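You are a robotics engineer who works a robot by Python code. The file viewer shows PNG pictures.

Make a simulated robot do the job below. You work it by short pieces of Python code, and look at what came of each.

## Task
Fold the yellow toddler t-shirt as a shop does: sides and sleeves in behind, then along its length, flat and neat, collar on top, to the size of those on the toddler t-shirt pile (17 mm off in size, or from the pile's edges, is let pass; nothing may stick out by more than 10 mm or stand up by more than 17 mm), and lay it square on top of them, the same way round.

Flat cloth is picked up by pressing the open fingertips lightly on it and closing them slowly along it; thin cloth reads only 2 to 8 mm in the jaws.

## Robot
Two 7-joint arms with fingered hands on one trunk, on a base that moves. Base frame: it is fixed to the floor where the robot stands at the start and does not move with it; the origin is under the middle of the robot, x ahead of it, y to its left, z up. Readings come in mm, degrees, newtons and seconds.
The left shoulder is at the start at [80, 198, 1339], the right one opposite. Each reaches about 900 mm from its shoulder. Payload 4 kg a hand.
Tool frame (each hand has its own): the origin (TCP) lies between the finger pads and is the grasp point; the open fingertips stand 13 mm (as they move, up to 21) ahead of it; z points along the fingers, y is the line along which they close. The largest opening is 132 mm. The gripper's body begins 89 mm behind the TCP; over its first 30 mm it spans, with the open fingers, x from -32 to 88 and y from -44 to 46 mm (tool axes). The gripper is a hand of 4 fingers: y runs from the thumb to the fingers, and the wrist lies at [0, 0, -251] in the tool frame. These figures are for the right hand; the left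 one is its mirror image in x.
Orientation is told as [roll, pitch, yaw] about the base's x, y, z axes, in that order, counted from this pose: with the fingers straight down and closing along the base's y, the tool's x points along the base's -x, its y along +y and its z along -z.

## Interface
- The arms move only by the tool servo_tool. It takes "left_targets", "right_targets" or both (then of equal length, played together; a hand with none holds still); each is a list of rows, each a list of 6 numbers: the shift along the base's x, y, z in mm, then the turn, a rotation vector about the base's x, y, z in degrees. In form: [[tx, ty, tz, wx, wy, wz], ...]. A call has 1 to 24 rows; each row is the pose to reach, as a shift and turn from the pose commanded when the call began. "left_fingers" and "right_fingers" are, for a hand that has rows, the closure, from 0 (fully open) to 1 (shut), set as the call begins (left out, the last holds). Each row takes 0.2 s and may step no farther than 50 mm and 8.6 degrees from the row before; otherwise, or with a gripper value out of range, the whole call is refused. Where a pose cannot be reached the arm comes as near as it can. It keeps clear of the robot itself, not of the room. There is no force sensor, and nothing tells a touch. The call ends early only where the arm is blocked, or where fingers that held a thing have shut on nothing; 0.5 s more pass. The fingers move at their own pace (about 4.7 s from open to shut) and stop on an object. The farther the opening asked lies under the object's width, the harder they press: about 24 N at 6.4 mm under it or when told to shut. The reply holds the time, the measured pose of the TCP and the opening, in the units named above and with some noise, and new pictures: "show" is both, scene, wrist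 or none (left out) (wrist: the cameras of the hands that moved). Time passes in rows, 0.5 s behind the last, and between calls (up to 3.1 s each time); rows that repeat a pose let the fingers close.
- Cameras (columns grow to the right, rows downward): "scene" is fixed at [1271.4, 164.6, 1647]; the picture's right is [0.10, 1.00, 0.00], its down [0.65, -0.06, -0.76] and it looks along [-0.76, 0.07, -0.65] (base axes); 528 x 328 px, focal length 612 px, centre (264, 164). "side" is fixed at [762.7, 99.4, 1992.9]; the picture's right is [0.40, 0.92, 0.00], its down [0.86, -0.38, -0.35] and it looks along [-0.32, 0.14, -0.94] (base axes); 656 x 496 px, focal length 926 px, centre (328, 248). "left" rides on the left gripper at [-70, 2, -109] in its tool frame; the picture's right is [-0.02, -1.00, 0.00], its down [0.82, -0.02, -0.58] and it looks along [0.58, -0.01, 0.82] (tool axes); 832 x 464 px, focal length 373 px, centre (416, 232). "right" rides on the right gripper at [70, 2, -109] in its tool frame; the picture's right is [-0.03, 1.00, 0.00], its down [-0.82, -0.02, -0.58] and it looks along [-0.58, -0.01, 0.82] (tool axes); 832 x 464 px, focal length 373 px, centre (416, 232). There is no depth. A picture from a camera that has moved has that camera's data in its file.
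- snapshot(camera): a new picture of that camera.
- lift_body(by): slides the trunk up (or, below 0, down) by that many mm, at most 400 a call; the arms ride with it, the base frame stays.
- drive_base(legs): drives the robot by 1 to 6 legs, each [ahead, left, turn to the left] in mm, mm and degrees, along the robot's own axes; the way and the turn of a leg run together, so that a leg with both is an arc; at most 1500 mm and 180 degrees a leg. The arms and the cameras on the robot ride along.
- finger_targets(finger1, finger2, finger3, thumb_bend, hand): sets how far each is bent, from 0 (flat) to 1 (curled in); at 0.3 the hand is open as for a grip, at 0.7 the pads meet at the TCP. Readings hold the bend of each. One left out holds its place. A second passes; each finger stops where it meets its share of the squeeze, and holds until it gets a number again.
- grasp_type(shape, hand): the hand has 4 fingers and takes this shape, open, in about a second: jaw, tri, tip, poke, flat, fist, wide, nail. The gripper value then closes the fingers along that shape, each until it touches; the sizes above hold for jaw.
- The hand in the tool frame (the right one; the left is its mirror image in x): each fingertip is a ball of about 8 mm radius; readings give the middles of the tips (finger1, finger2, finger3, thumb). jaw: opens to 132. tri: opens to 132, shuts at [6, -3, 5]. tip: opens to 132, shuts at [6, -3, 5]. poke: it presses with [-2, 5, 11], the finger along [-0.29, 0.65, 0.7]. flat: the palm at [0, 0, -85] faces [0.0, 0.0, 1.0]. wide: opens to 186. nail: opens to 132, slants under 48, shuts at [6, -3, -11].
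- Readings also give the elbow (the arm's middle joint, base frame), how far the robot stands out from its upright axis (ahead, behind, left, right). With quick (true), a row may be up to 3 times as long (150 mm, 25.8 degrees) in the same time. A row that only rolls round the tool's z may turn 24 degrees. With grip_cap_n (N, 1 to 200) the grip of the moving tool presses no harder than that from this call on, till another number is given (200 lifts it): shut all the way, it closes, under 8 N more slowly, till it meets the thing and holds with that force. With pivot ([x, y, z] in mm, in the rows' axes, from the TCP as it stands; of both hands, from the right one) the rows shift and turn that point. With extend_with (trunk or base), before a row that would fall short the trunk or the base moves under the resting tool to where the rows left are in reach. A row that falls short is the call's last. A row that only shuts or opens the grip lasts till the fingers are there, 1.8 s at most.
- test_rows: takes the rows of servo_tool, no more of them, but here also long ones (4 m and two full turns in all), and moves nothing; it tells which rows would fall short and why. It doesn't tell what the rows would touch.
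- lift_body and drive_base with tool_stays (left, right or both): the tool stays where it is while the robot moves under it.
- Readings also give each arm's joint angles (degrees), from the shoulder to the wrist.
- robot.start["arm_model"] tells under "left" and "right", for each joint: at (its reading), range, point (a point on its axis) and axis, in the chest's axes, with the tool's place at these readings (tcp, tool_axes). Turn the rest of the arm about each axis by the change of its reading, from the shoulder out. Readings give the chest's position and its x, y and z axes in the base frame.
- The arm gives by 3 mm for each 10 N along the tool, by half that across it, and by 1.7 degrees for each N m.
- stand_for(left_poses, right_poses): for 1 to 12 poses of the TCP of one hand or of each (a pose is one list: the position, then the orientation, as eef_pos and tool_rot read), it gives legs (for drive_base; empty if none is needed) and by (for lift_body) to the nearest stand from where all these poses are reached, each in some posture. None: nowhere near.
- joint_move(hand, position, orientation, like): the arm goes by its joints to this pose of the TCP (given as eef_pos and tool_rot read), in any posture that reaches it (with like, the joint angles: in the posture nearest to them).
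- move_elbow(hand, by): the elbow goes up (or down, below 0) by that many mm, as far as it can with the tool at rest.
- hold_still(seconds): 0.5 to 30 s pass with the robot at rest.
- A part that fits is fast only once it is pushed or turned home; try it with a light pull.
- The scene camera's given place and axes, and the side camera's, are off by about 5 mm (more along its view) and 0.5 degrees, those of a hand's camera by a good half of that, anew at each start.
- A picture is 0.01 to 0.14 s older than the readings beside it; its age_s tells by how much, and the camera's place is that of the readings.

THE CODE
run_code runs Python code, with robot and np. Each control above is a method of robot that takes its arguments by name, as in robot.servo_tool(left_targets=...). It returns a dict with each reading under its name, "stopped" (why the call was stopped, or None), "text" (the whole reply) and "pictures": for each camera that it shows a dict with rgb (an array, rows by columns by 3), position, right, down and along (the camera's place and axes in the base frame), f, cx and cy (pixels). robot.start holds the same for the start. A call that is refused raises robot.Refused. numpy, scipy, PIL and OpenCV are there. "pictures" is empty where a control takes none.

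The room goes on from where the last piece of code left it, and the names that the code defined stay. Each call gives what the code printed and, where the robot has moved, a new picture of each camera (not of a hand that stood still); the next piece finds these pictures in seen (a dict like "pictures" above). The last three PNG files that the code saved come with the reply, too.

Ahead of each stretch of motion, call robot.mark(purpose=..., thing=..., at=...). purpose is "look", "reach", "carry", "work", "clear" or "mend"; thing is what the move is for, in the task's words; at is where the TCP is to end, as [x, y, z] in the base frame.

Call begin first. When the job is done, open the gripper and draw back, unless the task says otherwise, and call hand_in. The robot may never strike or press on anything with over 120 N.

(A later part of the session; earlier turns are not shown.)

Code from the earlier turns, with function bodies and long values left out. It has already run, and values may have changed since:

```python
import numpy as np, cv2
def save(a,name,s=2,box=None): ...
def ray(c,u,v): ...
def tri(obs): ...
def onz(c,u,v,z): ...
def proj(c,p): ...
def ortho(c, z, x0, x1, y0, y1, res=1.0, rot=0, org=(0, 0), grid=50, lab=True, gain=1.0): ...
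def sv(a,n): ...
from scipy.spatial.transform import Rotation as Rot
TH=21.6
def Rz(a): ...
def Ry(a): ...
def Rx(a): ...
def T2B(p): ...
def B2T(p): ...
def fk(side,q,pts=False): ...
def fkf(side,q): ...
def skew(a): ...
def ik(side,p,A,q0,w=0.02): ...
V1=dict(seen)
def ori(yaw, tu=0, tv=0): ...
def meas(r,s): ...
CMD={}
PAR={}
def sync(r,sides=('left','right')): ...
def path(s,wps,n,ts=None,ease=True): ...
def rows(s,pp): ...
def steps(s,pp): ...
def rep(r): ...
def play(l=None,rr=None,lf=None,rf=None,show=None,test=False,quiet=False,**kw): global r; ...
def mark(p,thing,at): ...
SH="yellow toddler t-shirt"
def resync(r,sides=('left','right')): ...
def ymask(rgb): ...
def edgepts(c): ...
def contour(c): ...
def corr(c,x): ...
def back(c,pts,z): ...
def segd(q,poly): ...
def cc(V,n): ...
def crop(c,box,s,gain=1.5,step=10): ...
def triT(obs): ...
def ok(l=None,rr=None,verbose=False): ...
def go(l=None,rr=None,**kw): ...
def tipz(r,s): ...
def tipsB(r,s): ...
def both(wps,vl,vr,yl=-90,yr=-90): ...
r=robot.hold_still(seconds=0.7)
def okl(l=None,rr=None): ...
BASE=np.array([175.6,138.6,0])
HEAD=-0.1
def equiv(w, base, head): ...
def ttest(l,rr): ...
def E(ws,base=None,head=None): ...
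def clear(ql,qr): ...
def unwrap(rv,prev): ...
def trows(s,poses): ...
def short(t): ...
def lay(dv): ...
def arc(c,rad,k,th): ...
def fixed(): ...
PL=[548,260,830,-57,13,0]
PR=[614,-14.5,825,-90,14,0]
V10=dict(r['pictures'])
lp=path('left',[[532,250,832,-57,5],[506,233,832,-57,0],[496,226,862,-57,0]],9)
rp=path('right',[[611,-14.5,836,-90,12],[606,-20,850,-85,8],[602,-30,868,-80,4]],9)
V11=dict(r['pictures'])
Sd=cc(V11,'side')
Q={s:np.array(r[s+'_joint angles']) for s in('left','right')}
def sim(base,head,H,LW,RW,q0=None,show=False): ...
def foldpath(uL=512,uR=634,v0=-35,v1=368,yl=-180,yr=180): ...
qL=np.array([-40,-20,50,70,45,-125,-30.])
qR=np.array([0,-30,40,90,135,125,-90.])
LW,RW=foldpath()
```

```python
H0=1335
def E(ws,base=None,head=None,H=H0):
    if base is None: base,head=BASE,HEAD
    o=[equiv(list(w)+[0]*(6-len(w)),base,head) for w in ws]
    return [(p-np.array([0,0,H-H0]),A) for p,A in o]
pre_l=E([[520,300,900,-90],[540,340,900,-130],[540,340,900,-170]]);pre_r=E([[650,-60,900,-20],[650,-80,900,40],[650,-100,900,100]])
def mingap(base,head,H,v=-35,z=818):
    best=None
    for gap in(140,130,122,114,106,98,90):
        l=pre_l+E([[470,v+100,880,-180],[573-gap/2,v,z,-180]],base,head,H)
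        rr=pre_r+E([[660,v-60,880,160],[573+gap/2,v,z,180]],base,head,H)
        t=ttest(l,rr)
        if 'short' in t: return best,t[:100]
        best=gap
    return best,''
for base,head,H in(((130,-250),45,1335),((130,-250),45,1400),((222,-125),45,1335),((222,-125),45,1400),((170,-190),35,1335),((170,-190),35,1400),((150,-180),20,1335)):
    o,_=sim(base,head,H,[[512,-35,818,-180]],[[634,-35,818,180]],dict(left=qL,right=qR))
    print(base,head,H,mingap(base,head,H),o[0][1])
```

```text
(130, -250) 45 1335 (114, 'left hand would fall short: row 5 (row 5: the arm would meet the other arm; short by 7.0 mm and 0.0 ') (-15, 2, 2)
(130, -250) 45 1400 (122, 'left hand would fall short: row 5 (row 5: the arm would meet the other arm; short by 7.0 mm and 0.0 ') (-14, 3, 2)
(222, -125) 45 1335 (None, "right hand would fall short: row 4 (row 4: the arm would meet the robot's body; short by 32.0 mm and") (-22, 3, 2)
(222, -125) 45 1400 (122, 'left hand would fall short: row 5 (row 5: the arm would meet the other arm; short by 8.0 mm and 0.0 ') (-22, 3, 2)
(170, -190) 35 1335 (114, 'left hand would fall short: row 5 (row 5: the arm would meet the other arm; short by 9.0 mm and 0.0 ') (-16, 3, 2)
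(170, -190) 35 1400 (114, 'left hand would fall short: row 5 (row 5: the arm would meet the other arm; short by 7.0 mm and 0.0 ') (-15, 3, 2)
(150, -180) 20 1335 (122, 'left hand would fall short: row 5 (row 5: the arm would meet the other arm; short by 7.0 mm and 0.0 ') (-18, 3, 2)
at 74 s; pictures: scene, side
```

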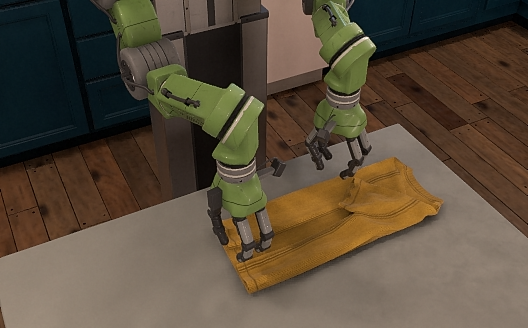

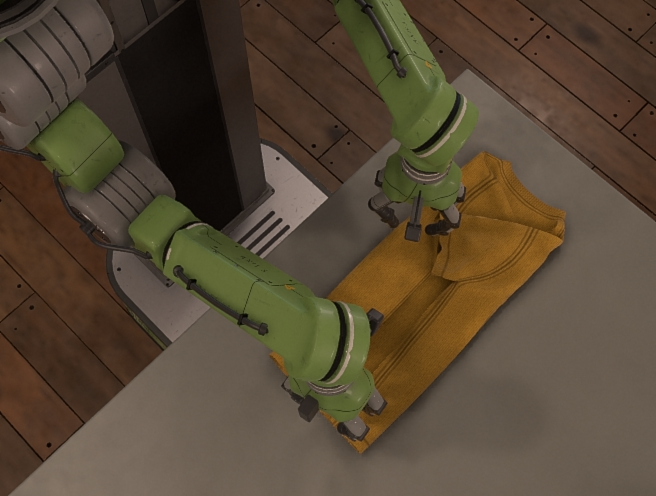

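```python
L1=cc(V1,'left')
print('leg foot',back(L1,[[470,68],[484,66]],0),'skirt',[back(L1,[[491,200],[500,135],[530,92]],z).round().tolist() for z in(60,150)])
def finalpath(yl=-356,yr=4,tt=(45,35,22,12),tuL=(10,5,0,0),tuR=(25,22,18,15),uL=944,uR=826):
    W=[(-385,1070),(-330,1000),(-260,925),(-185,860)]
    return [[uL+(-185-v)*0.065,v,z,yl,a,-t] for (v,z),t,a in zip(W,tt,tuL)],[[uR+(-185-v)*0.065,v-8,z,yr,a,-t] for (v,z),t,a in zip(W,tt,tuR)]
qL2=np.array([-10,20,30,40,40,-115,-165.]);qR2=np.array([-20,10,40,50,135,125,30.])
LW,RW=finalpath()
for base,head,H in(((315,60),-35,1335),((315,20),-35,1335),((315,20),-45,1335),((315,0),-25,1335)):
    print(base,head,'legL',(Rz(-head)@np.array([414-base[0],435-base[1],0]))[:2],'legR',(Rz(-head)@np.array([414-base[0],-378-base[1],0]))[:2])
    sim(base,head,H,LW,RW,dict(left=qL2,right=qR2),True)
```

```text
leg foot [[422.6 460.3   0. ]
 [428.7 422.2   0. ]] skirt [[[38.0, 358.0, 60.0], [256.0, 362.0, 60.0], [378.0, 299.0, 60.0]], [[90.0, 379.0, 150.0], [289.0, 383.0, 150.0], [401.0, 326.0, 150.0]]]
(315, 60) -35 legL [-134.  364.] legR [ 332.3 -302. ]
[ 957. -385. 1070.] L [ -11.   54.  -12.   83.   50. -104. -170.] 40 9 579 R [-25.  11.  46.  63. 116.  99.  28.] 0 0 487 (14, 2, 2)
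[ 953. -330. 1000.] L [  -7.   50.  -12.   82.   56. -116. -170.] 47 9 585 R [-28.  10.  43.  61. 119. 103.  35.] 0 0 501 (14, 2, 3)
[ 949. -260.  925.] L [  -4.   47.  -12.   79.   60. -128. -170.] 52 8 598 R [-31.  12.  38.  57. 127. 105.  43.] 0 0 524 (11, 2, 3)
[ 944. -185.  860.] L [  -2.   41.  -12.   80.   57. -134. -170.] 58 8 594 R [-36.  15.  31.  53. 137. 102.  53.] 0 0 550 (-4, 2, 3)
(315, 20) -35 legL [-156.9  396.7] legR [ 309.4 -269.2]
[ 957. -385. 1070.] L [  -7.   51.  -12.   89.   56. -111. -170.] 36 8 553 R [-30.   9.  47.  63. 111. 102.  30.] 0 0 481 (14, 2, 3)
[ 953. -330. 1000.] L [  -4.   47.  -12.   88.   62. -122. -170.] 42 7 561 R [-33.   9.  44.  61. 115. 106.  37.] 0 0 498 (11, 2, 2)
[ 949. -260.  925.] L [  -0.   44.  -12.   84.   65. -133. -170.] 46 7 576 R [-36.  12.  38.  57. 124. 107.  46.] 0 0 523 (5, 2, 3)
[ 944. -185.  860.] L [   2.   39.  -12.   85.   63. -140. -170.] 56 7 574 R [-40.  15.  31.  53. 135. 103.  57.] 0 0 552 (-12, 2, 3)
(315, 20) -45 legL [-223.4  363.5] legR [ 351.4 -211.4]
[ 957. -385. 1070.] L [   5.   46.  -12.   97.   61. -115. -170.] 26 6 520 R [-39.  19.  42.  56. 114.  98.  33.] 0 0 517 (20, 2, 3)
[ 953. -330. 1000.] L [   9.   43.  -12.   95.   67. -126. -170.] 31 6 529 R [-42.  19.  38.  54. 118. 101.  40.] 0 0 532 (14, 2, 2)
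[ 949. -260.  925.] L [  12.   40.  -12.   90.   70. -138. -170.] 35 5 545 R [-45.  21.  32.  50. 127. 102.  49.] 0 0 556 (6, 2, 3)
[ 944. -185.  860.] L [  15.   34.  -12.   91.   67. -145. -170.] 46 6 545 R [-49.  26.  25.  45. 138.  97.  59.] 0 0 583 (-14, 2, 3)
(315, 0) -25 legL [-94.1 436.1] legR [ 249.5 -300.7]
[ 957. -385. 1070.] L [ -17.   53.  -12.   85.   54. -109. -170.] 45 9 577 R [-23.   0.  52.  71. 107. 108.  27.] 0 0 444 (6, 2, 3)
[ 953. -330. 1000.] L [ -13.   50.  -12.   84.   61. -120. -170.] 52 9 584 R [-26.   0.  48.  68. 111. 111.  35.] 0 0 463 (5, 2, 2)
[ 949. -260.  925.] L [ -10.   47.  -12.   80.   64. -132. -170.] 59 8 599 R [-29.   3.  42.  65. 121. 113.  45.] 0 0 490 (1, 2, 3)
[ 944. -185.  860.] L [  -8.   41.  -12.   82.   61. -139. -170.] 67 9 597 R [-34.   7.  35.  61. 132. 108.  57.] 0 0 522 (-14, 2, 2)
at 74 s; pictures: none, as the robot has not moved
```

```python
qL3=np.array([-10,20,30,40,135,115,-90.])
for base,head,H in(((315,60),-35,1335),((315,20),-35,1335),((315,40),-42,1335),((315,60),-35,1290)):
    print(base,head,H);sim(base,head,H,LW,RW,dict(left=qL3,right=qR2),True)
print('fold')
LW,RW=foldpath()
qL4=np.array([-40,-20,50,70,135,125,60.])
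sim((170,-190),35,1335,LW[:2],RW[:2],dict(left=qL4,right=qR),True);sim((170,30),35,1335,LW[3:],RW[3:],dict(left=qL4,right=qR),True)
# the two wrist solutions for the hover pose near the hem, seen from the present stand
for q0 in(Q['left'],np.array([-25,-40,60,85,135,130,100.])):
    p=Rz(-HEAD)@(np.array([520,200,900.])-np.array([BASE[0],BASE[1],1335]));print(ik('left',p,Rz(-HEAD)@ori(-215),q0+np.array([0,0,0,0,0,0,-100]))) 
```

```text
(315, 60) -35 1335
[ 957. -385. 1070.] L [-12.  55. -12.  79. 162. 100. -61.] 23 8 579 R [-25.  11.  46.  63. 116.  99.  28.] 0 0 487 (6, 2, 3)
[ 953. -330. 1000.] L [ -7.  52. -12.  75. 162. 108. -72.] 17 6 585 R [-28.  10.  43.  61. 119. 103.  35.] 0 0 501 (17, 2, 3)
[ 949. -260.  925.] L [ -2.  51. -12.  64. 162. 109. -82.] 1 0 598 R [-31.  12.  38.  57. 127. 105.  43.] 0 0 524 (27, 2, 3)
[ 944. -185.  860.] L [  1.  46. -14.  67. 153. 112. -87.] 0 0 594 R [-36.  15.  31.  53. 137. 102.  53.] 0 0 550 (12, 2, 3)
(315, 20) -35 1335
[ 957. -385. 1070.] L [ -8.  51. -12.  87. 162. 107. -66.] 20 8 553 R [-30.   9.  47.  63. 111. 102.  30.] 0 0 481 (5, 2, 3)
[ 953. -330. 1000.] L [ -3.  48. -12.  82. 162. 113. -77.] 13 4 561 R [-33.   9.  44.  61. 115. 106.  37.] 0 0 498 (15, 2, 3)
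[ 949. -260.  925.] L [  2.  48. -16.  75. 160. 116. -88.] 0 0 576 R [-36.  12.  38.  57. 124. 107.  46.] 0 0 523 (20, 2, 2)
[ 944. -185.  860.] L [  4.  43. -18.  77. 151. 118. -93.] 0 0 574 R [-40.  15.  31.  53. 135. 103.  57.] 0 0 552 (3, 2, 3)
(315, 40) -42 1335
[ 957. -385. 1070.] L [ -1.  49. -12.  90. 162. 108. -66.] 18 7 542 R [-34.  16.  43.  58. 115.  97.  31.] 0 0 509 (10, 2, 2)
[ 953. -330. 1000.] L [  3.  46. -12.  85. 162. 114. -77.] 10 4 549 R [-37.  16.  40.  56. 119. 101.  38.] 0 0 523 (20, 2, 3)
[ 949. -260.  925.] L [  8.  46. -16.  79. 158. 119. -88.] 0 0 564 R [-40.  19.  34.  52. 128. 103.  47.] 0 0 547 (22, 2, 3)
[ 944. -185.  860.] L [ 11.  41. -18.  81. 149. 120. -94.] 0 0 563 R [-44.  22.  27.  48. 138.  99.  56.] 0 0 573 (4, 2, 2)
(315, 60) -35 1290
[ 957. -385. 1070.] L [-11.  59. -12.  80. 162. 105. -63.] 18 6 574 R [-25.  13.  50.  62. 113. 104.  22.] 0 0 479 (15, 2, 3)
[ 953. -330. 1000.] L [ -6.  55. -12.  76. 162. 113. -74.] 10 3 577 R [-28.  12.  48.  60. 116. 109.  29.] 0 0 490 (27, 2, 3)
[ 949. -260.  925.] L [ -2.  55. -15.  71. 158. 119. -85.] 0 0 586 R [-31.  12.  43.  58. 123. 113.  37.] 0 0 510 (29, 2, 3)
[ 944. -185.  860.] L [  1.  49. -17.  75. 147. 123. -92.] 0 0 578 R [-36.  14.  37.  55. 132. 111.  47.] 0 0 532 (12, 2, 3)
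fold
[512 -35 818] L [-42. -13.  48.  64. 137. 124.  55.] 0 0 476 R [ -9.  -9.  38.  73. 134. 128. -92.] 0 0 477 (-16, 3, 2)
[512   5 900] L [-37. -20.  67.  62. 127. 139.  38.] 0 0 433 R [-13.  -7.  52.  65. 123. 144. -99.] 0 0 462 (-10, 3, 2)
[512 308 900] L [-20. -17.  67.  57. 134. 140.  23.] 0 0 447 R [-21.  19.  37.  49. 119. 143. -92.] 0 0 550 (1, 3, 2)
[512 368 835] L [-11.  -9.  54.  52. 144. 127.  22.] 0 0 498 R [-25.  45.   9.  32. 137. 115. -68.] 0 0 629 (7, 3, 2)
(array([ -26.8,  -39.2,   65.8,   85.2,   58.7, -146.1,  -39.4]), np.float64(0.0036602810554300994), np.float64(0.0007833286015437625))
(array([-26.8, -39.5,  66.3,  84.9, 121.7, 145.8,  23.6]), np.float64(0.002344936701211281), np.float64(0.0005738853339832605))
at 74 s; pictures: none, as the robot has not moved
```

```python
def finalpath(yl=-336,yr=4,tvL=(30,25,16,10),tuL=(22,14,5,0),tvR=(30,25,16,10),tuR=(22,18,14,10),uL=944,uR=826):
    W=[(-385,1075),(-330,1000),(-260,925),(-185,860)]
    return [[uL+(-185-v)*0.065,v,z,yl,a,-t] for (v,z),t,a in zip(W,tvL,tuL)],[[uR+(-185-v)*0.065,v-8,z,yr,a,-t] for (v,z),t,a in zip(W,tvR,tuR)]
LW,RW=finalpath()
qL2=np.array([-10,20,35,40,40,-115,-150.])
for base,head,H in(((315,60),-35,1335),((315,30),-40,1335),((315,30),-40,1290),((320,0),-40,1335),((320,60),-45,1335)):
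    print(base,head,H,'legR',(Rz(-head)@np.array([395-base[0],-367-base[1],0]))[:2]);sim(base,head,H,LW,RW,dict(left=qL2,right=qR2),True)
```

```text
(315, 60) -35 1335 legR [ 310.4 -303.9]
[ 957. -385. 1075.] L [ -15.   42.   30.   41.   28.  -91. -163.] 0 0 583 R [-20.  18.  48.  56. 123. 112.  22.] 0 0 500 (-4, 2, 3)
[ 953. -330. 1000.] L [ -10.   36.   30.   41.   36.  -96. -168.] 0 0 580 R [-25.  16.  44.  55. 124. 112.  31.] 0 0 515 (3, 2, 3)
[ 949. -260.  925.] L [  -5.   40.   12.   50.   43. -107. -170.] 0 0 594 R [-29.  16.  38.  53. 130. 111.  40.] 0 0 537 (9, 2, 3)
[ 944. -185.  860.] L [  -1.   45.  -12.   67.   46. -115. -170.] 8 1 598 R [-35.  20.  30.  48. 136. 106.  51.] 0 0 567 (-3, 2, 3)
(315, 30) -40 1335 legR [ 316.5 -252.7]
[ 957. -385. 1075.] L [  -8.   30.   39.   50.   32.  -99. -162.] 0 0 542 R [-28.  21.  47.  54. 121. 112.  25.] 0 0 512 (-6, 2, 3)
[ 953. -330. 1000.] L [  -2.   24.   38.   50.   40. -103. -167.] 0 0 542 R [-33.  19.  42.  52. 123. 111.  34.] 0 0 528 (0, 2, 3)
[ 949. -260.  925.] L [   3.   25.   30.   51.   46. -112. -170.] 0 0 560 R [-37.  21.  35.  49. 130. 109.  44.] 0 0 552 (3, 2, 2)
[ 944. -185.  860.] L [   8.   39.  -12.   77.   51. -122. -170.] 3 0 567 R [-42.  26.  26.  44. 137. 104.  55.] 0 0 583 (-8, 2, 3)
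(315, 30) -40 1290 legR [ 316.5 -252.7]
[ 957. -385. 1075.] L [  -8.   33.   41.   49.   35. -105. -159.] 0 0 539 R [-28.  24.  51.  51. 118. 118.  20.] 0 0 509 (-6, 2, 3)
[ 953. -330. 1000.] L [  -2.   26.   42.   50.   44. -110. -163.] 0 0 535 R [-33.  21.  46.  51. 119. 118.  29.] 0 0 520 (1, 2, 3)
[ 949. -260.  925.] L [   3.   23.   41.   45.   49. -118. -166.] 0 0 548 R [-37.  21.  40.  49. 126. 117.  38.] 0 0 540 (4, 2, 3)
[ 944. -185.  860.] L [   8.   20.   35.   49.   51. -123. -170.] 0 0 551 R [-42.  25.  32.  46. 133. 113.  49.] 0 0 567 (-7, 2, 3)
(320, 0) -40 1335 legR [ 293.4 -232.9]
[ 957. -385. 1075.] L [  -6.   23.   43.   56.   35. -103. -161.] 0 0 517 R [-31.  18.  49.  55. 118. 114.  26.] 0 0 502 (-8, 2, 3)
[ 953. -330. 1000.] L [  -0.   18.   42.   55.   43. -107. -167.] 0 0 519 R [-36.  17.  43.  54. 120. 114.  35.] 0 0 520 (-3, 2, 3)
[ 949. -260.  925.] L [   5.   18.   35.   54.   49. -116. -170.] 0 0 539 R [-40.  19.  36.  50. 128. 111.  46.] 0 0 547 (-1, 2, 3)
[ 944. -185.  860.] L [  11.   35.  -11.   82.   54. -126. -170.] 1 0 549 R [-46.  25.  26.  44. 136. 105.  57.] 0 0 581 (-14, 2, 3)
(320, 60) -45 1335 legR [ 355.  -248.9]
[ 957. -385. 1075.] L [  -5.   30.   38.   50.   31.  -98. -160.] 0 0 543 R [-30.  27.  42.  50. 126. 107.  25.] 0 0 532 (-4, 2, 3)
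[ 953. -330. 1000.] L [   1.   24.   38.   50.   39. -103. -165.] 0 0 542 R [-34.  25.  38.  49. 126. 107.  34.] 0 0 546 (3, 2, 3)
[ 949. -260.  925.] L [   6.   22.   36.   46.   45. -110. -170.] 0 0 558 R [-38.  26.  32.  46. 133. 106.  42.] 0 0 567 (7, 2, 3)
[ 944. -185.  860.] L [  11.   29.    7.   67.   49. -120. -170.] 0 0 564 R [-44.  30.  23.  41. 139. 101.  53.] 0 0 594 (-2, 2, 3)
at 74 s; pictures: none, as the robot has not moved
```

```python
def basepose(r):
    b=r['robot x, y, heading'];return B2T([b[0],b[1],0]),b[2]-TH
def drive(u,v,h,**kw):
    global r,BASE,HEAD
    b,h0=basepose(r);dh=h-h0;d=Rz(-(h0+dh/2))@(np.array([u,v,0])-b)/np.sinc(np.radians(dh/2)/np.pi)
    r=robot.drive_base(legs=[[float(d[0]),float(d[1]),float(dh)]],**kw)
    BASE,HEAD=basepose(r);print('leg',d[:2],dh,'now',BASE[:2],HEAD,r['stopped'])
    if 'tool_stays' not in kw:
        for s in PAR: PAR[s][3]+=HEAD-h0
    resync(r);print(PAR);return r
mark('reach',SH,[634,-35,818])
drive(165,-185,35)
V12=fixed()
sv(ortho(cc(V12,'side'),808,440,760,-80,440,res=0.4,rot=TH,grid=20,gain=1.5),'a.png')
sv(ortho(cc(V12,'scene'),808,440,760,-80,440,res=0.4,rot=TH,grid=20,gain=1.3),'b.png')
```

```text
leg [-108.6 -310.3] 35.1 now [ 170.6 -186.2] 36.199999999999996 None
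{'left': array([373.7,  71.4, 862.5, -21.5,   0.1,   0.4]), 'right': array([608.1, -75.5, 868.8, -44.2,   3.3,   2.2])}
at 77 s; pictures: scene, right, left, side, a.png, b.png
```

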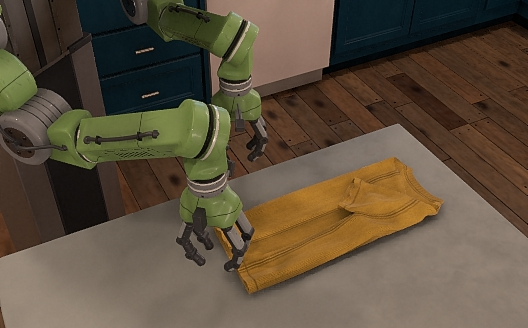

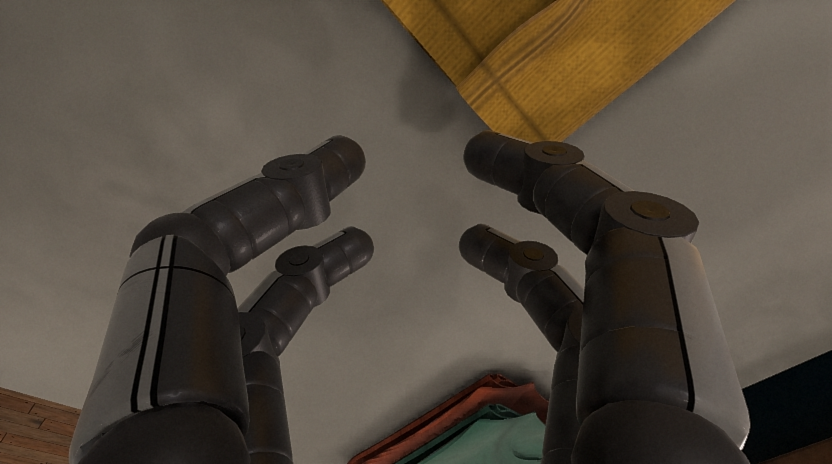

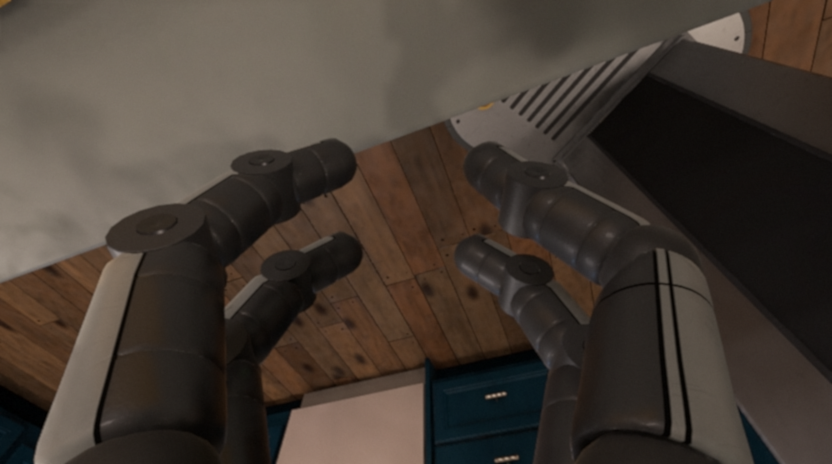

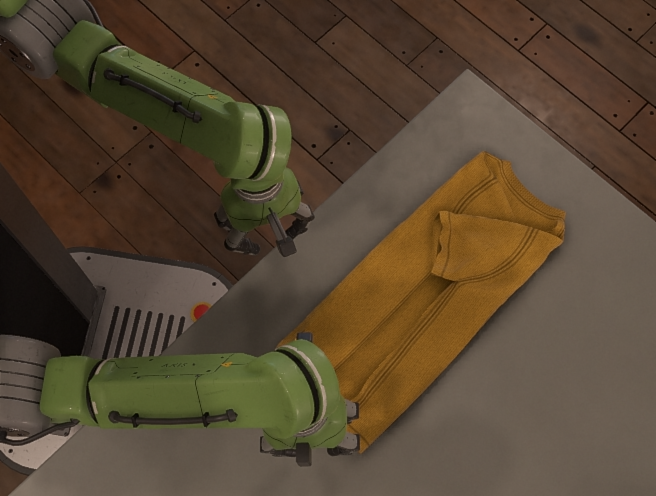

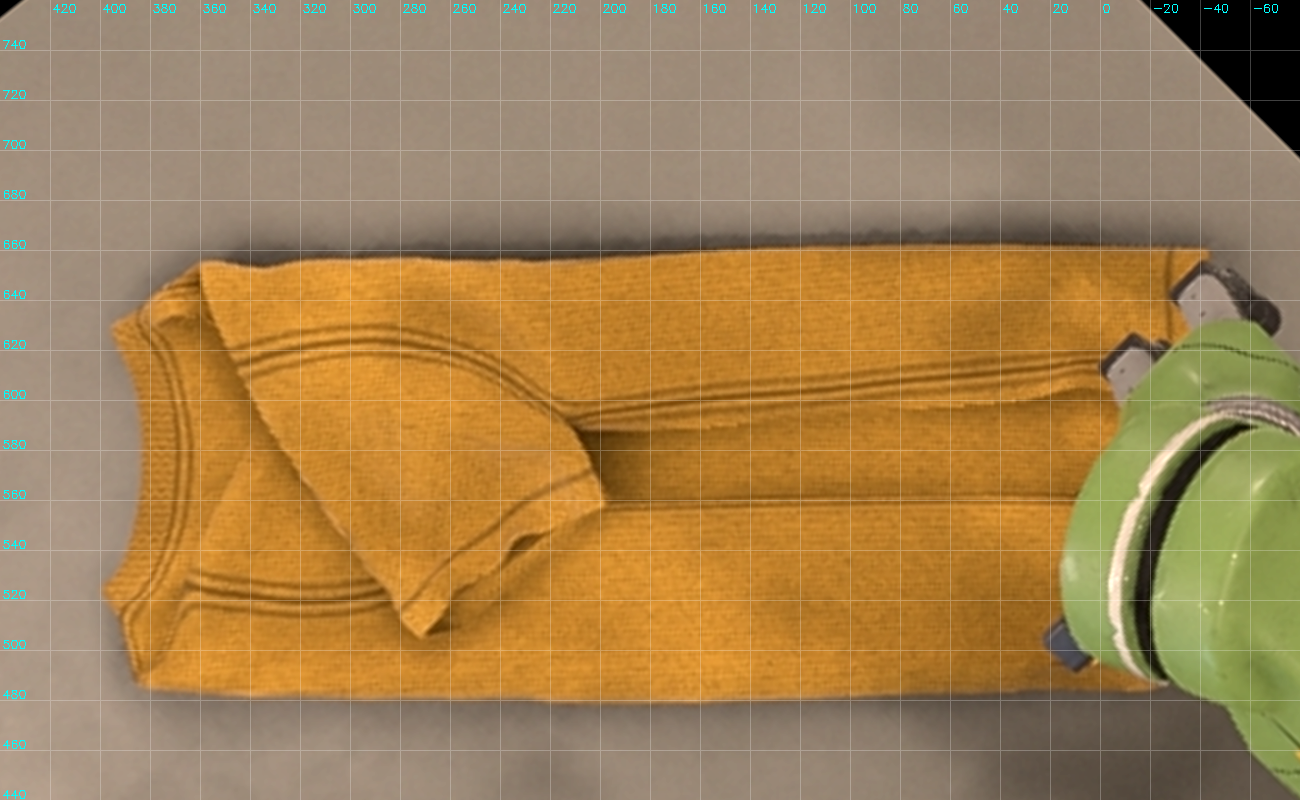

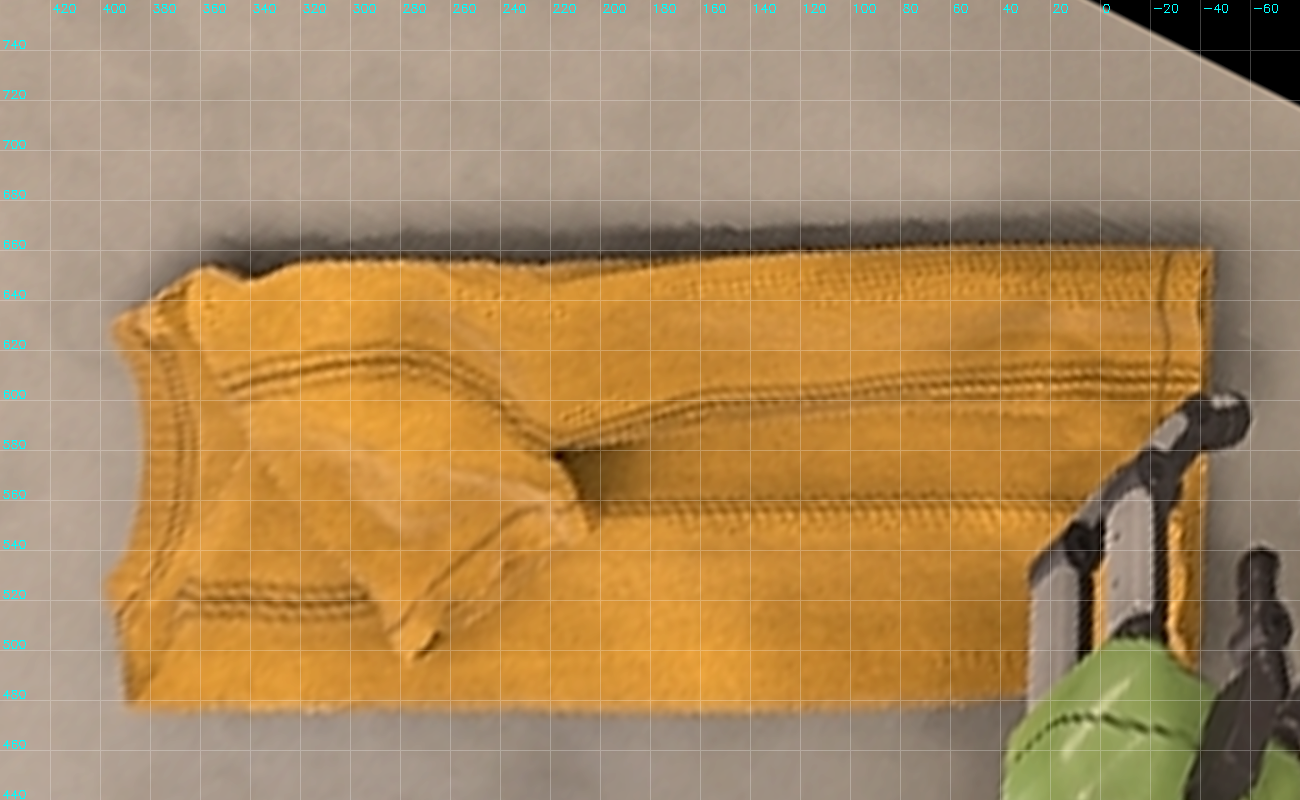

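```python
mark('work',SH,[585,232,819])
lp=path('left',[[480,165,875,-60],[583,232,852,-105],[585,232,818.8,-108]],17)
rp=path('right',[[625,-85,872,20],[640,-80,872,62]],17)
go(lp,rp,show='wrist')
Vp=fixed();sv(crop(Vp['scene'],(200,140,480,328),4,1.3,20),'c.png')
mark('reach',SH,[512,-33,818])
lp=path('left',[[585,230,852,-110],[540,130,875,-145],[500,10,865,-178]],19)
rp=path('right',[[645,-60,868,130],[642,-36,856,180]],19)
go(lp,rp,lf=0.77,rf=0.77,show='wrist')
V13=dict(r['pictures']);V13.update(fixed())
sv(ortho(cc(V13,'side'),808,440,760,-80,440,res=0.4,rot=TH,grid=20,gain=1.5),'a.png')
sv(ortho(cc(V13,'scene'),808,440,760,-80,440,res=0.4,rot=TH,grid=20,gain=1.3),'b.png')
```

```text
step too big left (np.float64(28.9), np.float64(9.5))
Traceback (most recent call last):
  File "code44", line 5, in <module>
    go(lp,rp,show='wrist')
    ~~^^^^^^^^^^^^^^^^^^^^
  File "code12", line 12, in go
    assert ok(l,rr),'not reachable'
           ~~^^^^^^
AssertionError: not reachable
at 77 s; pictures: none, as the robot has not moved
```

```python
def auto(lw=None,rw=None,vmax=40,amax=8.4,n0=3,ts=None,ease=True):
    for n in range(n0,49):
        lp=path('left',lw,n,ts,ease) if lw is not None else None;rp=path('right',rw,n,ts,ease) if rw is not None else None
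        if all(p is None or (steps(s,p)[0]<=vmax and steps(s,p)[1]<=amax) for s,p in(('left',lp),('right',rp))): return lp,rp
    raise Exception('too long')
def move(lw=None,rw=None,vmax=40,n0=3,ts=None,ease=True,**kw):
    lp,rp=auto(lw,rw,vmax,8.4,n0,ts,ease);n=len(lp if lp is not None else rp);print('rows',n)
    assert n<=24
    return go(lp,rp,**kw)
mark('work',SH,[585,232,819])
move([[480,165,875,-60],[583,232,852,-105],[585,232,818.8,-108]],[[625,-85,872,20],[640,-80,872,62]],show='wrist')
Vp=fixed();sv(crop(Vp['scene'],(200,140,480,328),4,1.3,20),'c.png')
mark('reach',SH,[512,-33,818])
move([[585,230,852,-110],[540,130,875,-145],[500,10,865,-178]],[[645,-60,868,130],[642,-36,856,180]],lf=0.77,rf=0.77,show='wrist')
V13=dict(r['pictures']);V13.update(fixed())
sv(ortho(cc(V13,'side'),808,440,760,-80,440,res=0.4,rot=TH,grid=20,gain=1.5),'a.png')
sv(ortho(cc(V13,'scene'),808,440,760,-80,440,res=0.4,rot=TH,grid=20,gain=1.3),'b.png')
```

```text
rows 20
t 81.5 stopped None chest z 1335.3
left [585.3 232.9 819.5] err [0.3 0.9 0.7] aerr [-0.2  0.4 -0.1] open 35.9 q [ -11.   20.   26.   47.   38. -115.   -4.]
   tips y [ 25.   24.2 -25.  -25.5] z [5.4 5.  5.6 4.6] lowest [806.1 806.3 805.9 807.1] bend [0.6, 0.6, 0.6, 0.59]
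right [640.2 -78.8 872.1] err [0.2 1.2 0.1] aerr [ 0.4  0.  -0.1] open 32.5 q [ -2. -28.  68.  64. 132. 131.  17.]
   tips y [ 23.6  24.  -25.1 -23.9] z [5.3 5.7 5.5 5.4] lowest [858.8 858.6 858.6 858.5] bend [0.6, 0.6, 0.6, 0.6]
rows 21
t 82.6 stopped stopped in row 4 (left hand): the held thing left the tool; the commanded pose is now the measured one chest z 1333.1
left [584.7 230.9 850.1] err [ 84.7 220.9 -14.9] aerr [ 0.1  0.2 68.2] open 33.2 q [ -11.   18.   30.   51.   43. -123.   -1.]
   tips y [ 25.   24.2 -25.  -24.1] z [5.4 5.  5.6 4.9] lowest [836.6 837.  836.6 837.3] bend [0.6, 0.6, 0.6, 0.6]
right [641.1 -76.6 871.5] err [ -0.9 -40.6  15.5] aerr [   0.     0.2 -106.9] open 28.3 q [ -2. -28.  70.  62. 132. 131.   7.]
   tips y [ 23.4  22.7 -23.  -22.7] z [4.7 5.3 6.2 5.8] lowest [858.8 858.3 857.3 857.6] bend [0.61, 0.61, 0.61, 0.61]
clock: 82.6
left_eef_pos: [458.6, 429.9, 850.1]
left_tool_rot: [-0.2, -0.1, -88.2]
left_opening: 33.2
left_shape: jaw
left_bend: [0.6, 0.6, 0.6, 0.6]
left_fingertips: [[-18.1, 25.0, 5.4], [18.2, 24.2, 5.0], [18.2, -25.0, 5.6], [-18.2, -24.1, 4.9]]
left_joint angles: [-11.4, 18.2, 30.3, 50.6, 42.8, -123.3, -1.2]
left_elbow: [244.0, 208.0, 1090.0]
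right_eef_pos: [624.3, 164.8, 871.5]
right_tool_rot: [0.1, -0.1, 94.7]
right_opening: 28.3
right_shape: jaw
right_bend: [0.61, 0.61, 0.61, 0.61]
right_fingertips: [[18.2, 23.4, 4.7], [-18.0, 22.7, 5.3], [-18.2, -23.0, 6.2], [18.5, -22.7, 5.8]]
right_joint angles: [-1.8, -28.2, 70.2, 62.0, 132.5, 130.9, 6.8]
right_elbow: [467.0, -99.0, 1085.0]
left joints allow a turn about the tool's z of: [170.0, -180.0]
right joints allow a turn about the tool's z of: [190.0, -180.0]
trunk travel left (down, up): [-743.0, 97.0]
robot x, y, heading: [227.1, -110.3, 57.8]
stands out: [640.0, 280.0, 280.0, 280.0]
chest position: [228.2, -108.6, 1333.1]
chest axes: [[0.5403, 0.8415, -0.0021], [-0.8415, 0.5403, 0.0002], [0.0013, 0.0017, 1.0]]
stopped in row 4 (left hand): the held thing left the tool; the commanded pose is now the measured one
at 83 s; pictures: scene, right, left, side, c.png, a.png, b.png
```

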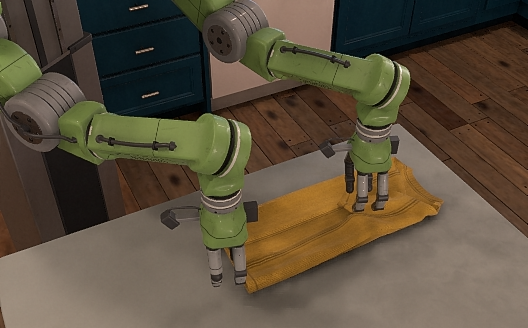

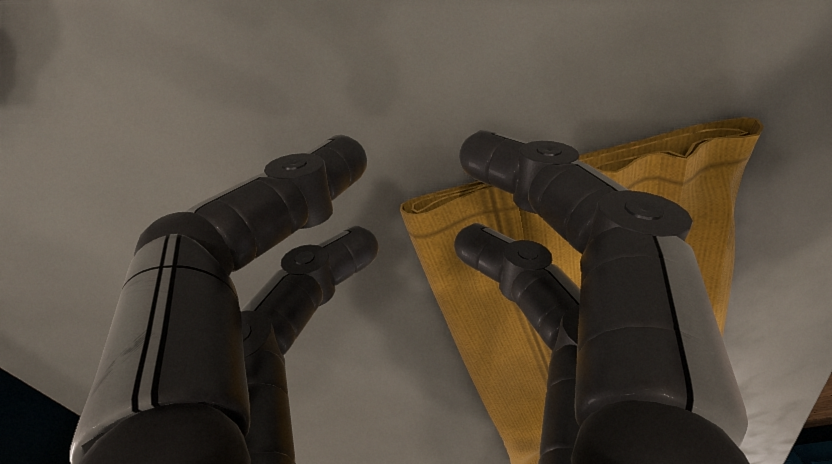

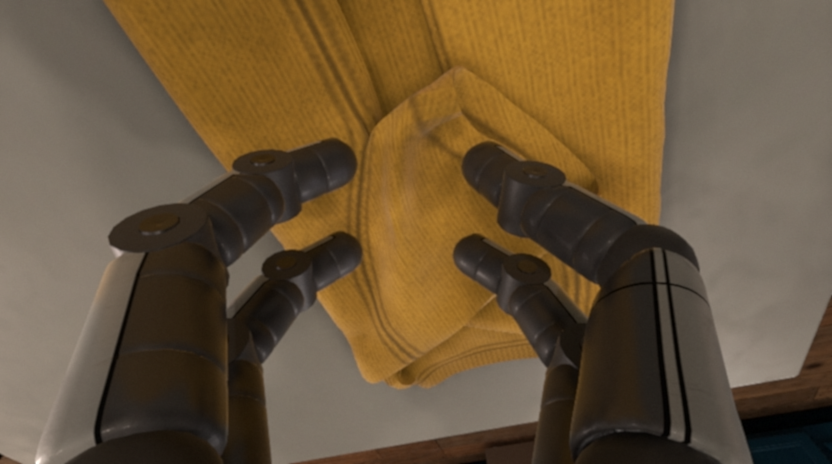

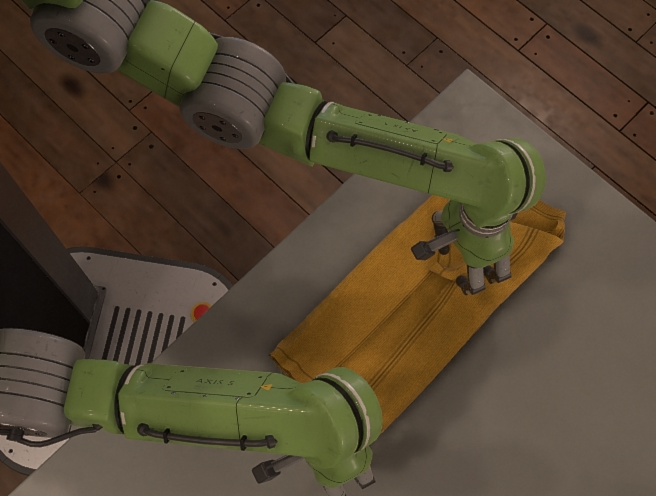

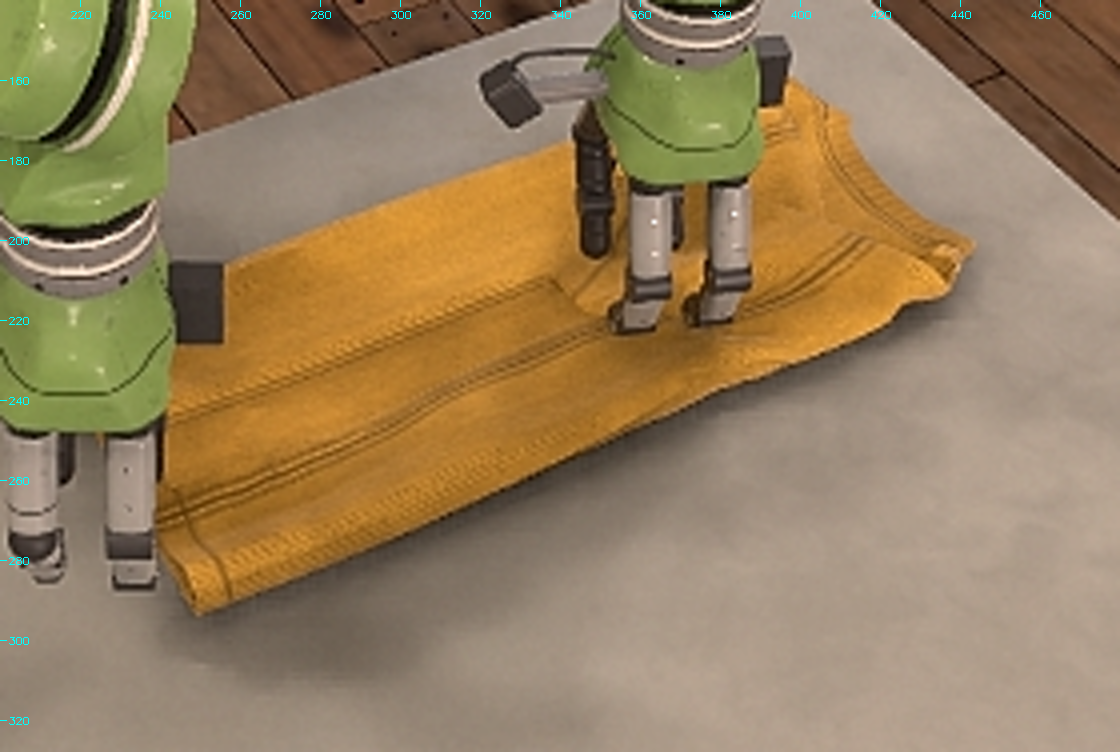

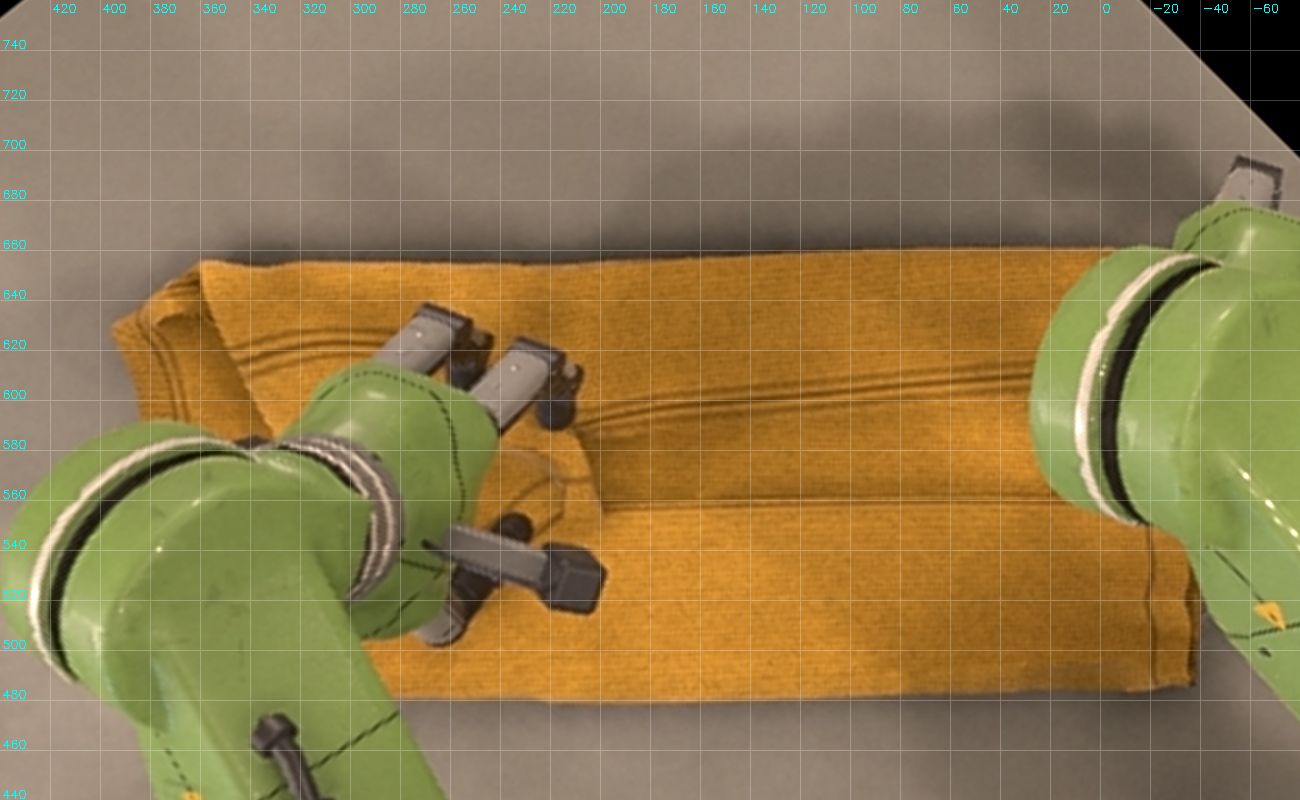

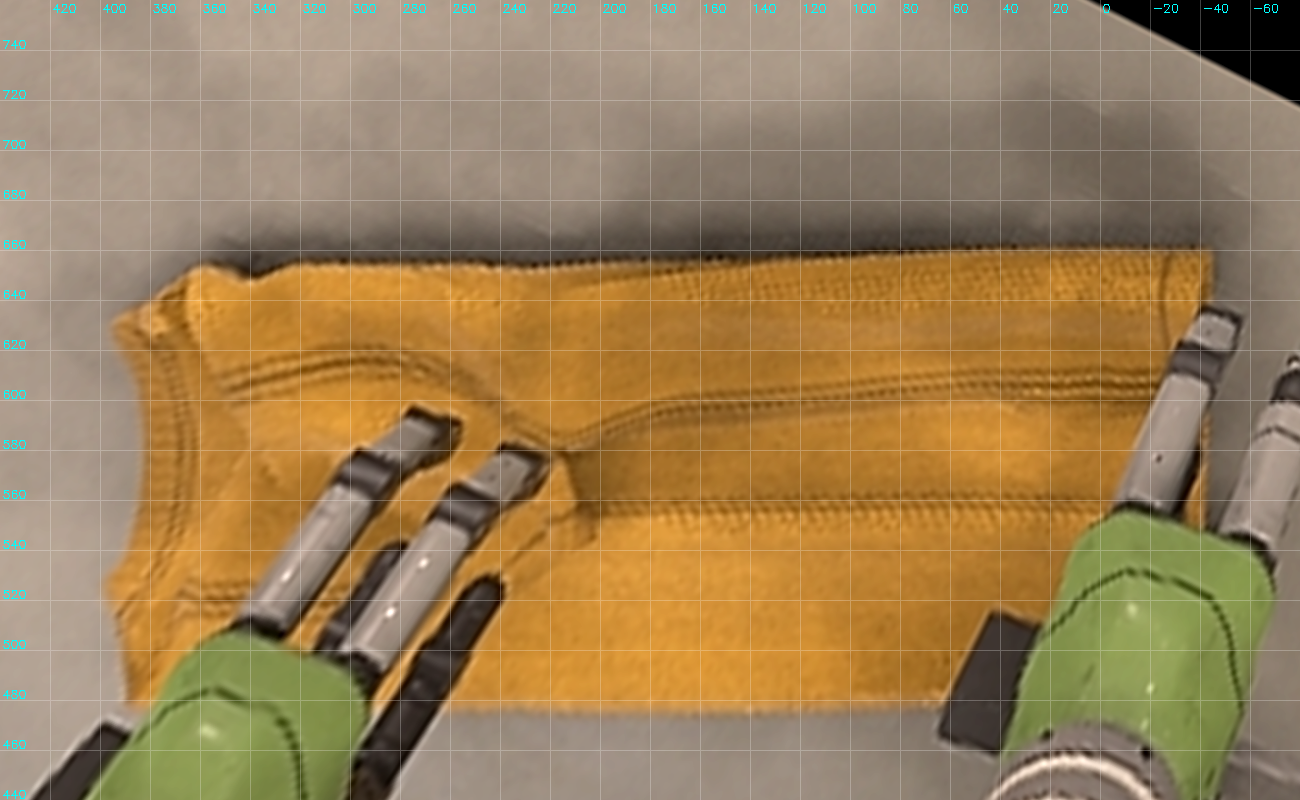

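```python
PAR['left'][3]=-110;PAR['right'][3]=73;resync(r);print(PAR)
_play=play
def play(l=None,rr=None,**kw):
    old={s:PAR[s].copy() for s in PAR}
    o=_play(l,rr,**kw)
    if kw.get('test'): return o
    bad=o['stopped'] or any(np.linalg.norm(meas(o,s)[0]-CMD[s][0])>8 for s in PAR)
    if bad:
        for s,pp in(('left',l),('right',rr)):
            if pp is not None:
                pp=np.array(pp,float);p,A=meas(o,s)
                k=np.argmin([np.linalg.norm(w[:3]-p)+3*np.degrees(Rot.from_matrix(ori(*w[3:6])@A.T).magnitude()) for w in pp]);PAR[s]=pp[k].copy();resync(o,(s,))
        print('RESYNC',PAR);raise Exception('call ended early')
    return o
mark('reach',SH,[512,-33,818])
move([[545,135,872,-143],[505,10,862,-176],[509,-31,840,-180,1,1.5]],[[643,-60,868,130],[638,-38,852,174],[636,-35,840,180,-1,1.5]],lf=0.77,rf=0.77,show='wrist')
V13=dict(r['pictures']);V13.update(fixed())
sv(ortho(cc(V13,'left'),808,460,600,-80,40,res=0.2,rot=TH,grid=10,gain=1.3),'a.png')
sv(ortho(cc(V13,'right'),808,560,700,-80,40,res=0.2,rot=TH,grid=10,gain=1.3),'b.png')
```

```text
{'left': array([ 584.7,  230.9,  850.1, -109.8,   -0.2,   -0. ]), 'right': array([641.1, -76.6, 871.5,  73.1,  -0.1,   0.1])}
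rows 19
t 87.0 stopped None chest z 1333.2
left [509.3 -31.6 840.5] err [ 0.3 -0.6  0.5] aerr [ 0.2 -0.   0. ] open 31.5 q [ -45.  -10.   41.   76.   47. -134.  -32.]
   tips y [ 22.7  23.1 -23.7 -22.8] z [5.  5.9 5.3 6.3] lowest [826.5 826.2 828.2 826.6] bend [0.61, 0.61, 0.61, 0.6]
right [636.3 -34.9 839.8] err [ 0.3  0.1 -0.2] aerr [ 0.2 -0.2  0.3] open 28.8 q [ -6. -25.  74.  46. 143. 116. -87.]
   tips y [ 23.4  22.7 -23.  -22.7] z [4.7 5.3 6.2 5.8] lowest [826.2 826.1 826.5 826.4] bend [0.61, 0.61, 0.61, 0.61]
at 87 s; pictures: scene, right, left, side, a.png, b.png
```

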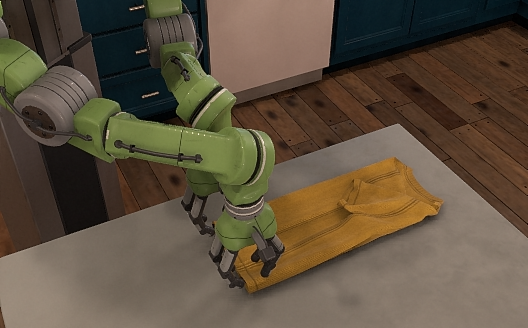

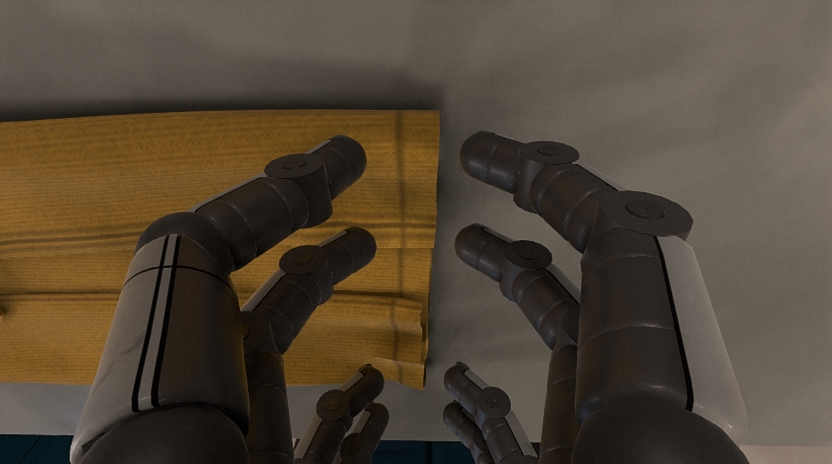

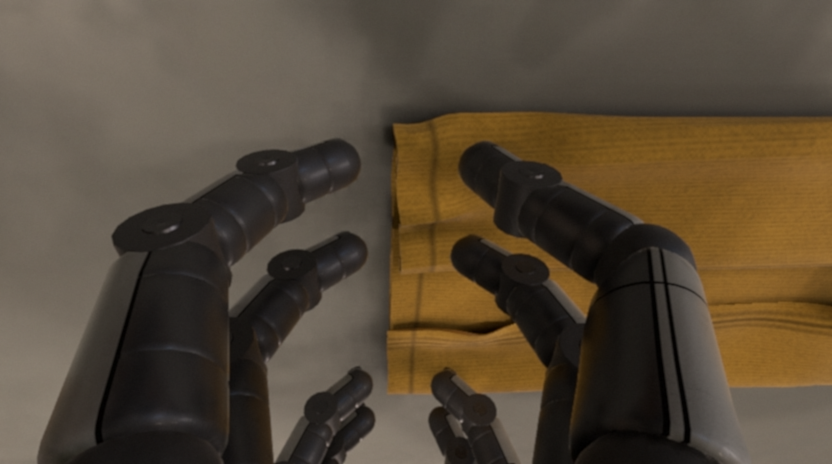

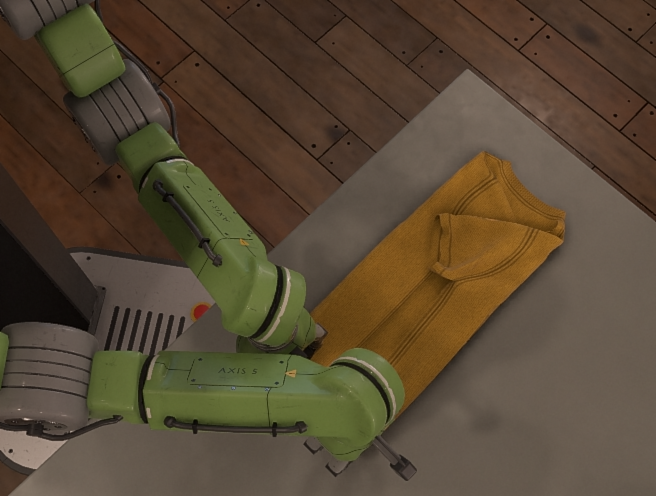

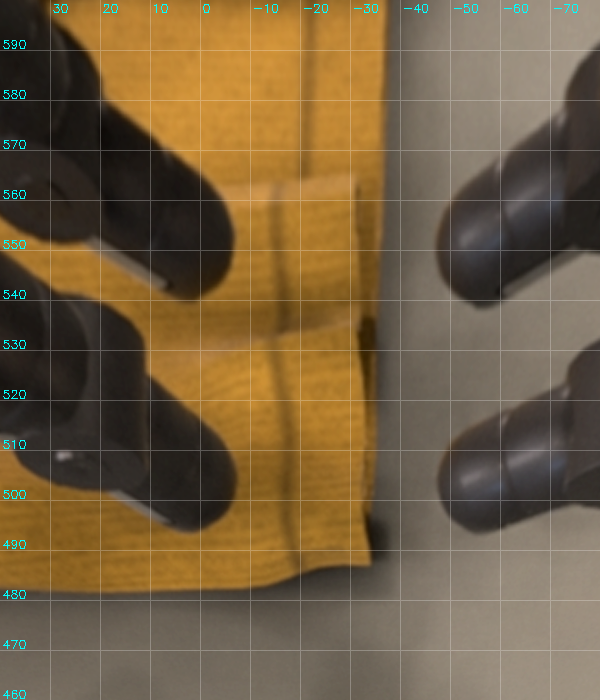

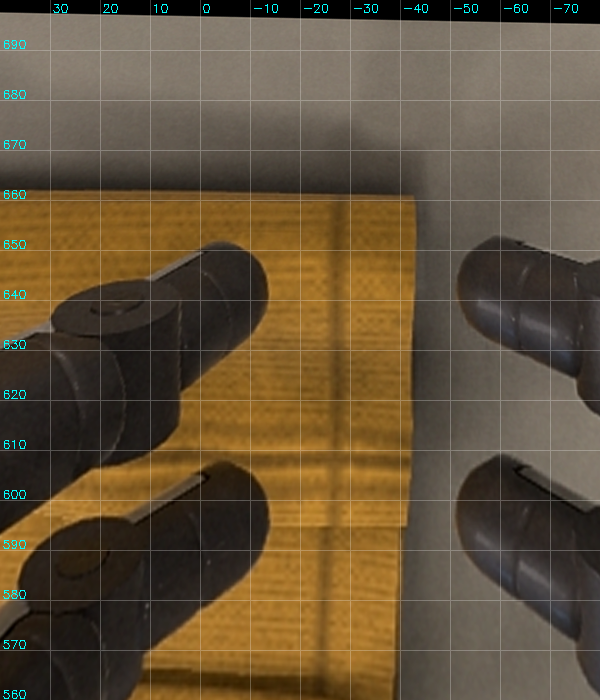

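```python
GL=[510.5,-29.5,815.6,-180,1,3.5];GR=[635,-33.5,815.8,180,-1,3.5]
go(path('left',[GL],4),path('right',[GR],4))
mark('work',SH,GR)
play([GL]*7,[GR]*7,lf=1,rf=1,show='wrist')
sv(crop(r['pictures']['left'],(290,90,550,410),3,1.4,20),'b.png');sv(crop(r['pictures']['right'],(290,90,550,410),3,1.4,20),'c.png')
```

```text
t 89.0 stopped None chest z 1331.2
left [510.7 -29.7 815.9] err [ 0.2 -0.2  0.3] aerr [-0.  -0.1  0.1] open 30.7 q [ -45.   -8.   36.   76.   42. -129.  -35.]
   tips y [ 22.7  23.1 -23.2 -22.8] z [5.  5.9 6.5 6.3] lowest [801.2 800.9 803.2 802.7] bend [0.61, 0.61, 0.61, 0.6]
right [634.6 -33.9 816.4] err [-0.4 -0.4  0.6] aerr [0.1 0.1 0.1] open 30.4 q [ -5. -26.  73.  44. 148. 110. -85.]
   tips y [ 23.4  22.7 -22.8 -23.2] z [4.7 5.3 5.2 5. ] lowest [801.9 802.  805.  804.5] bend [0.61, 0.61, 0.61, 0.6]
t 92.2 stopped None chest z 1331.2
left [510.8 -30.1 817.6] err [ 0.3 -0.6  2. ] aerr [-0.1 -0.3 -0. ] open 0.0 q [ -45.   -8.   36.   76.   43. -129.  -35.]
   tips y [ 9.1  7.7 -9.1 -7.2] z [6.5 6.9 6.2 5.8] lowest [802.2 802.7 804.4 803.8] bend [0.69, 0.7, 0.69, 0.7]
right [634.6 -33.3 817.5] err [-0.4  0.2  1.7] aerr [0.1 0.1 0.1] open 0.0 q [ -5. -26.  73.  44. 148. 110. -85.]
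   tips y [  7.8   5.8 -10.1  -6.9] z [5.9 7.  6.  6.6] lowest [802.8 802.5 804.5 803. ] bend [0.7, 0.7, 0.69, 0.7]
at 92 s; pictures: scene, right, left, side, b.png, c.png
```

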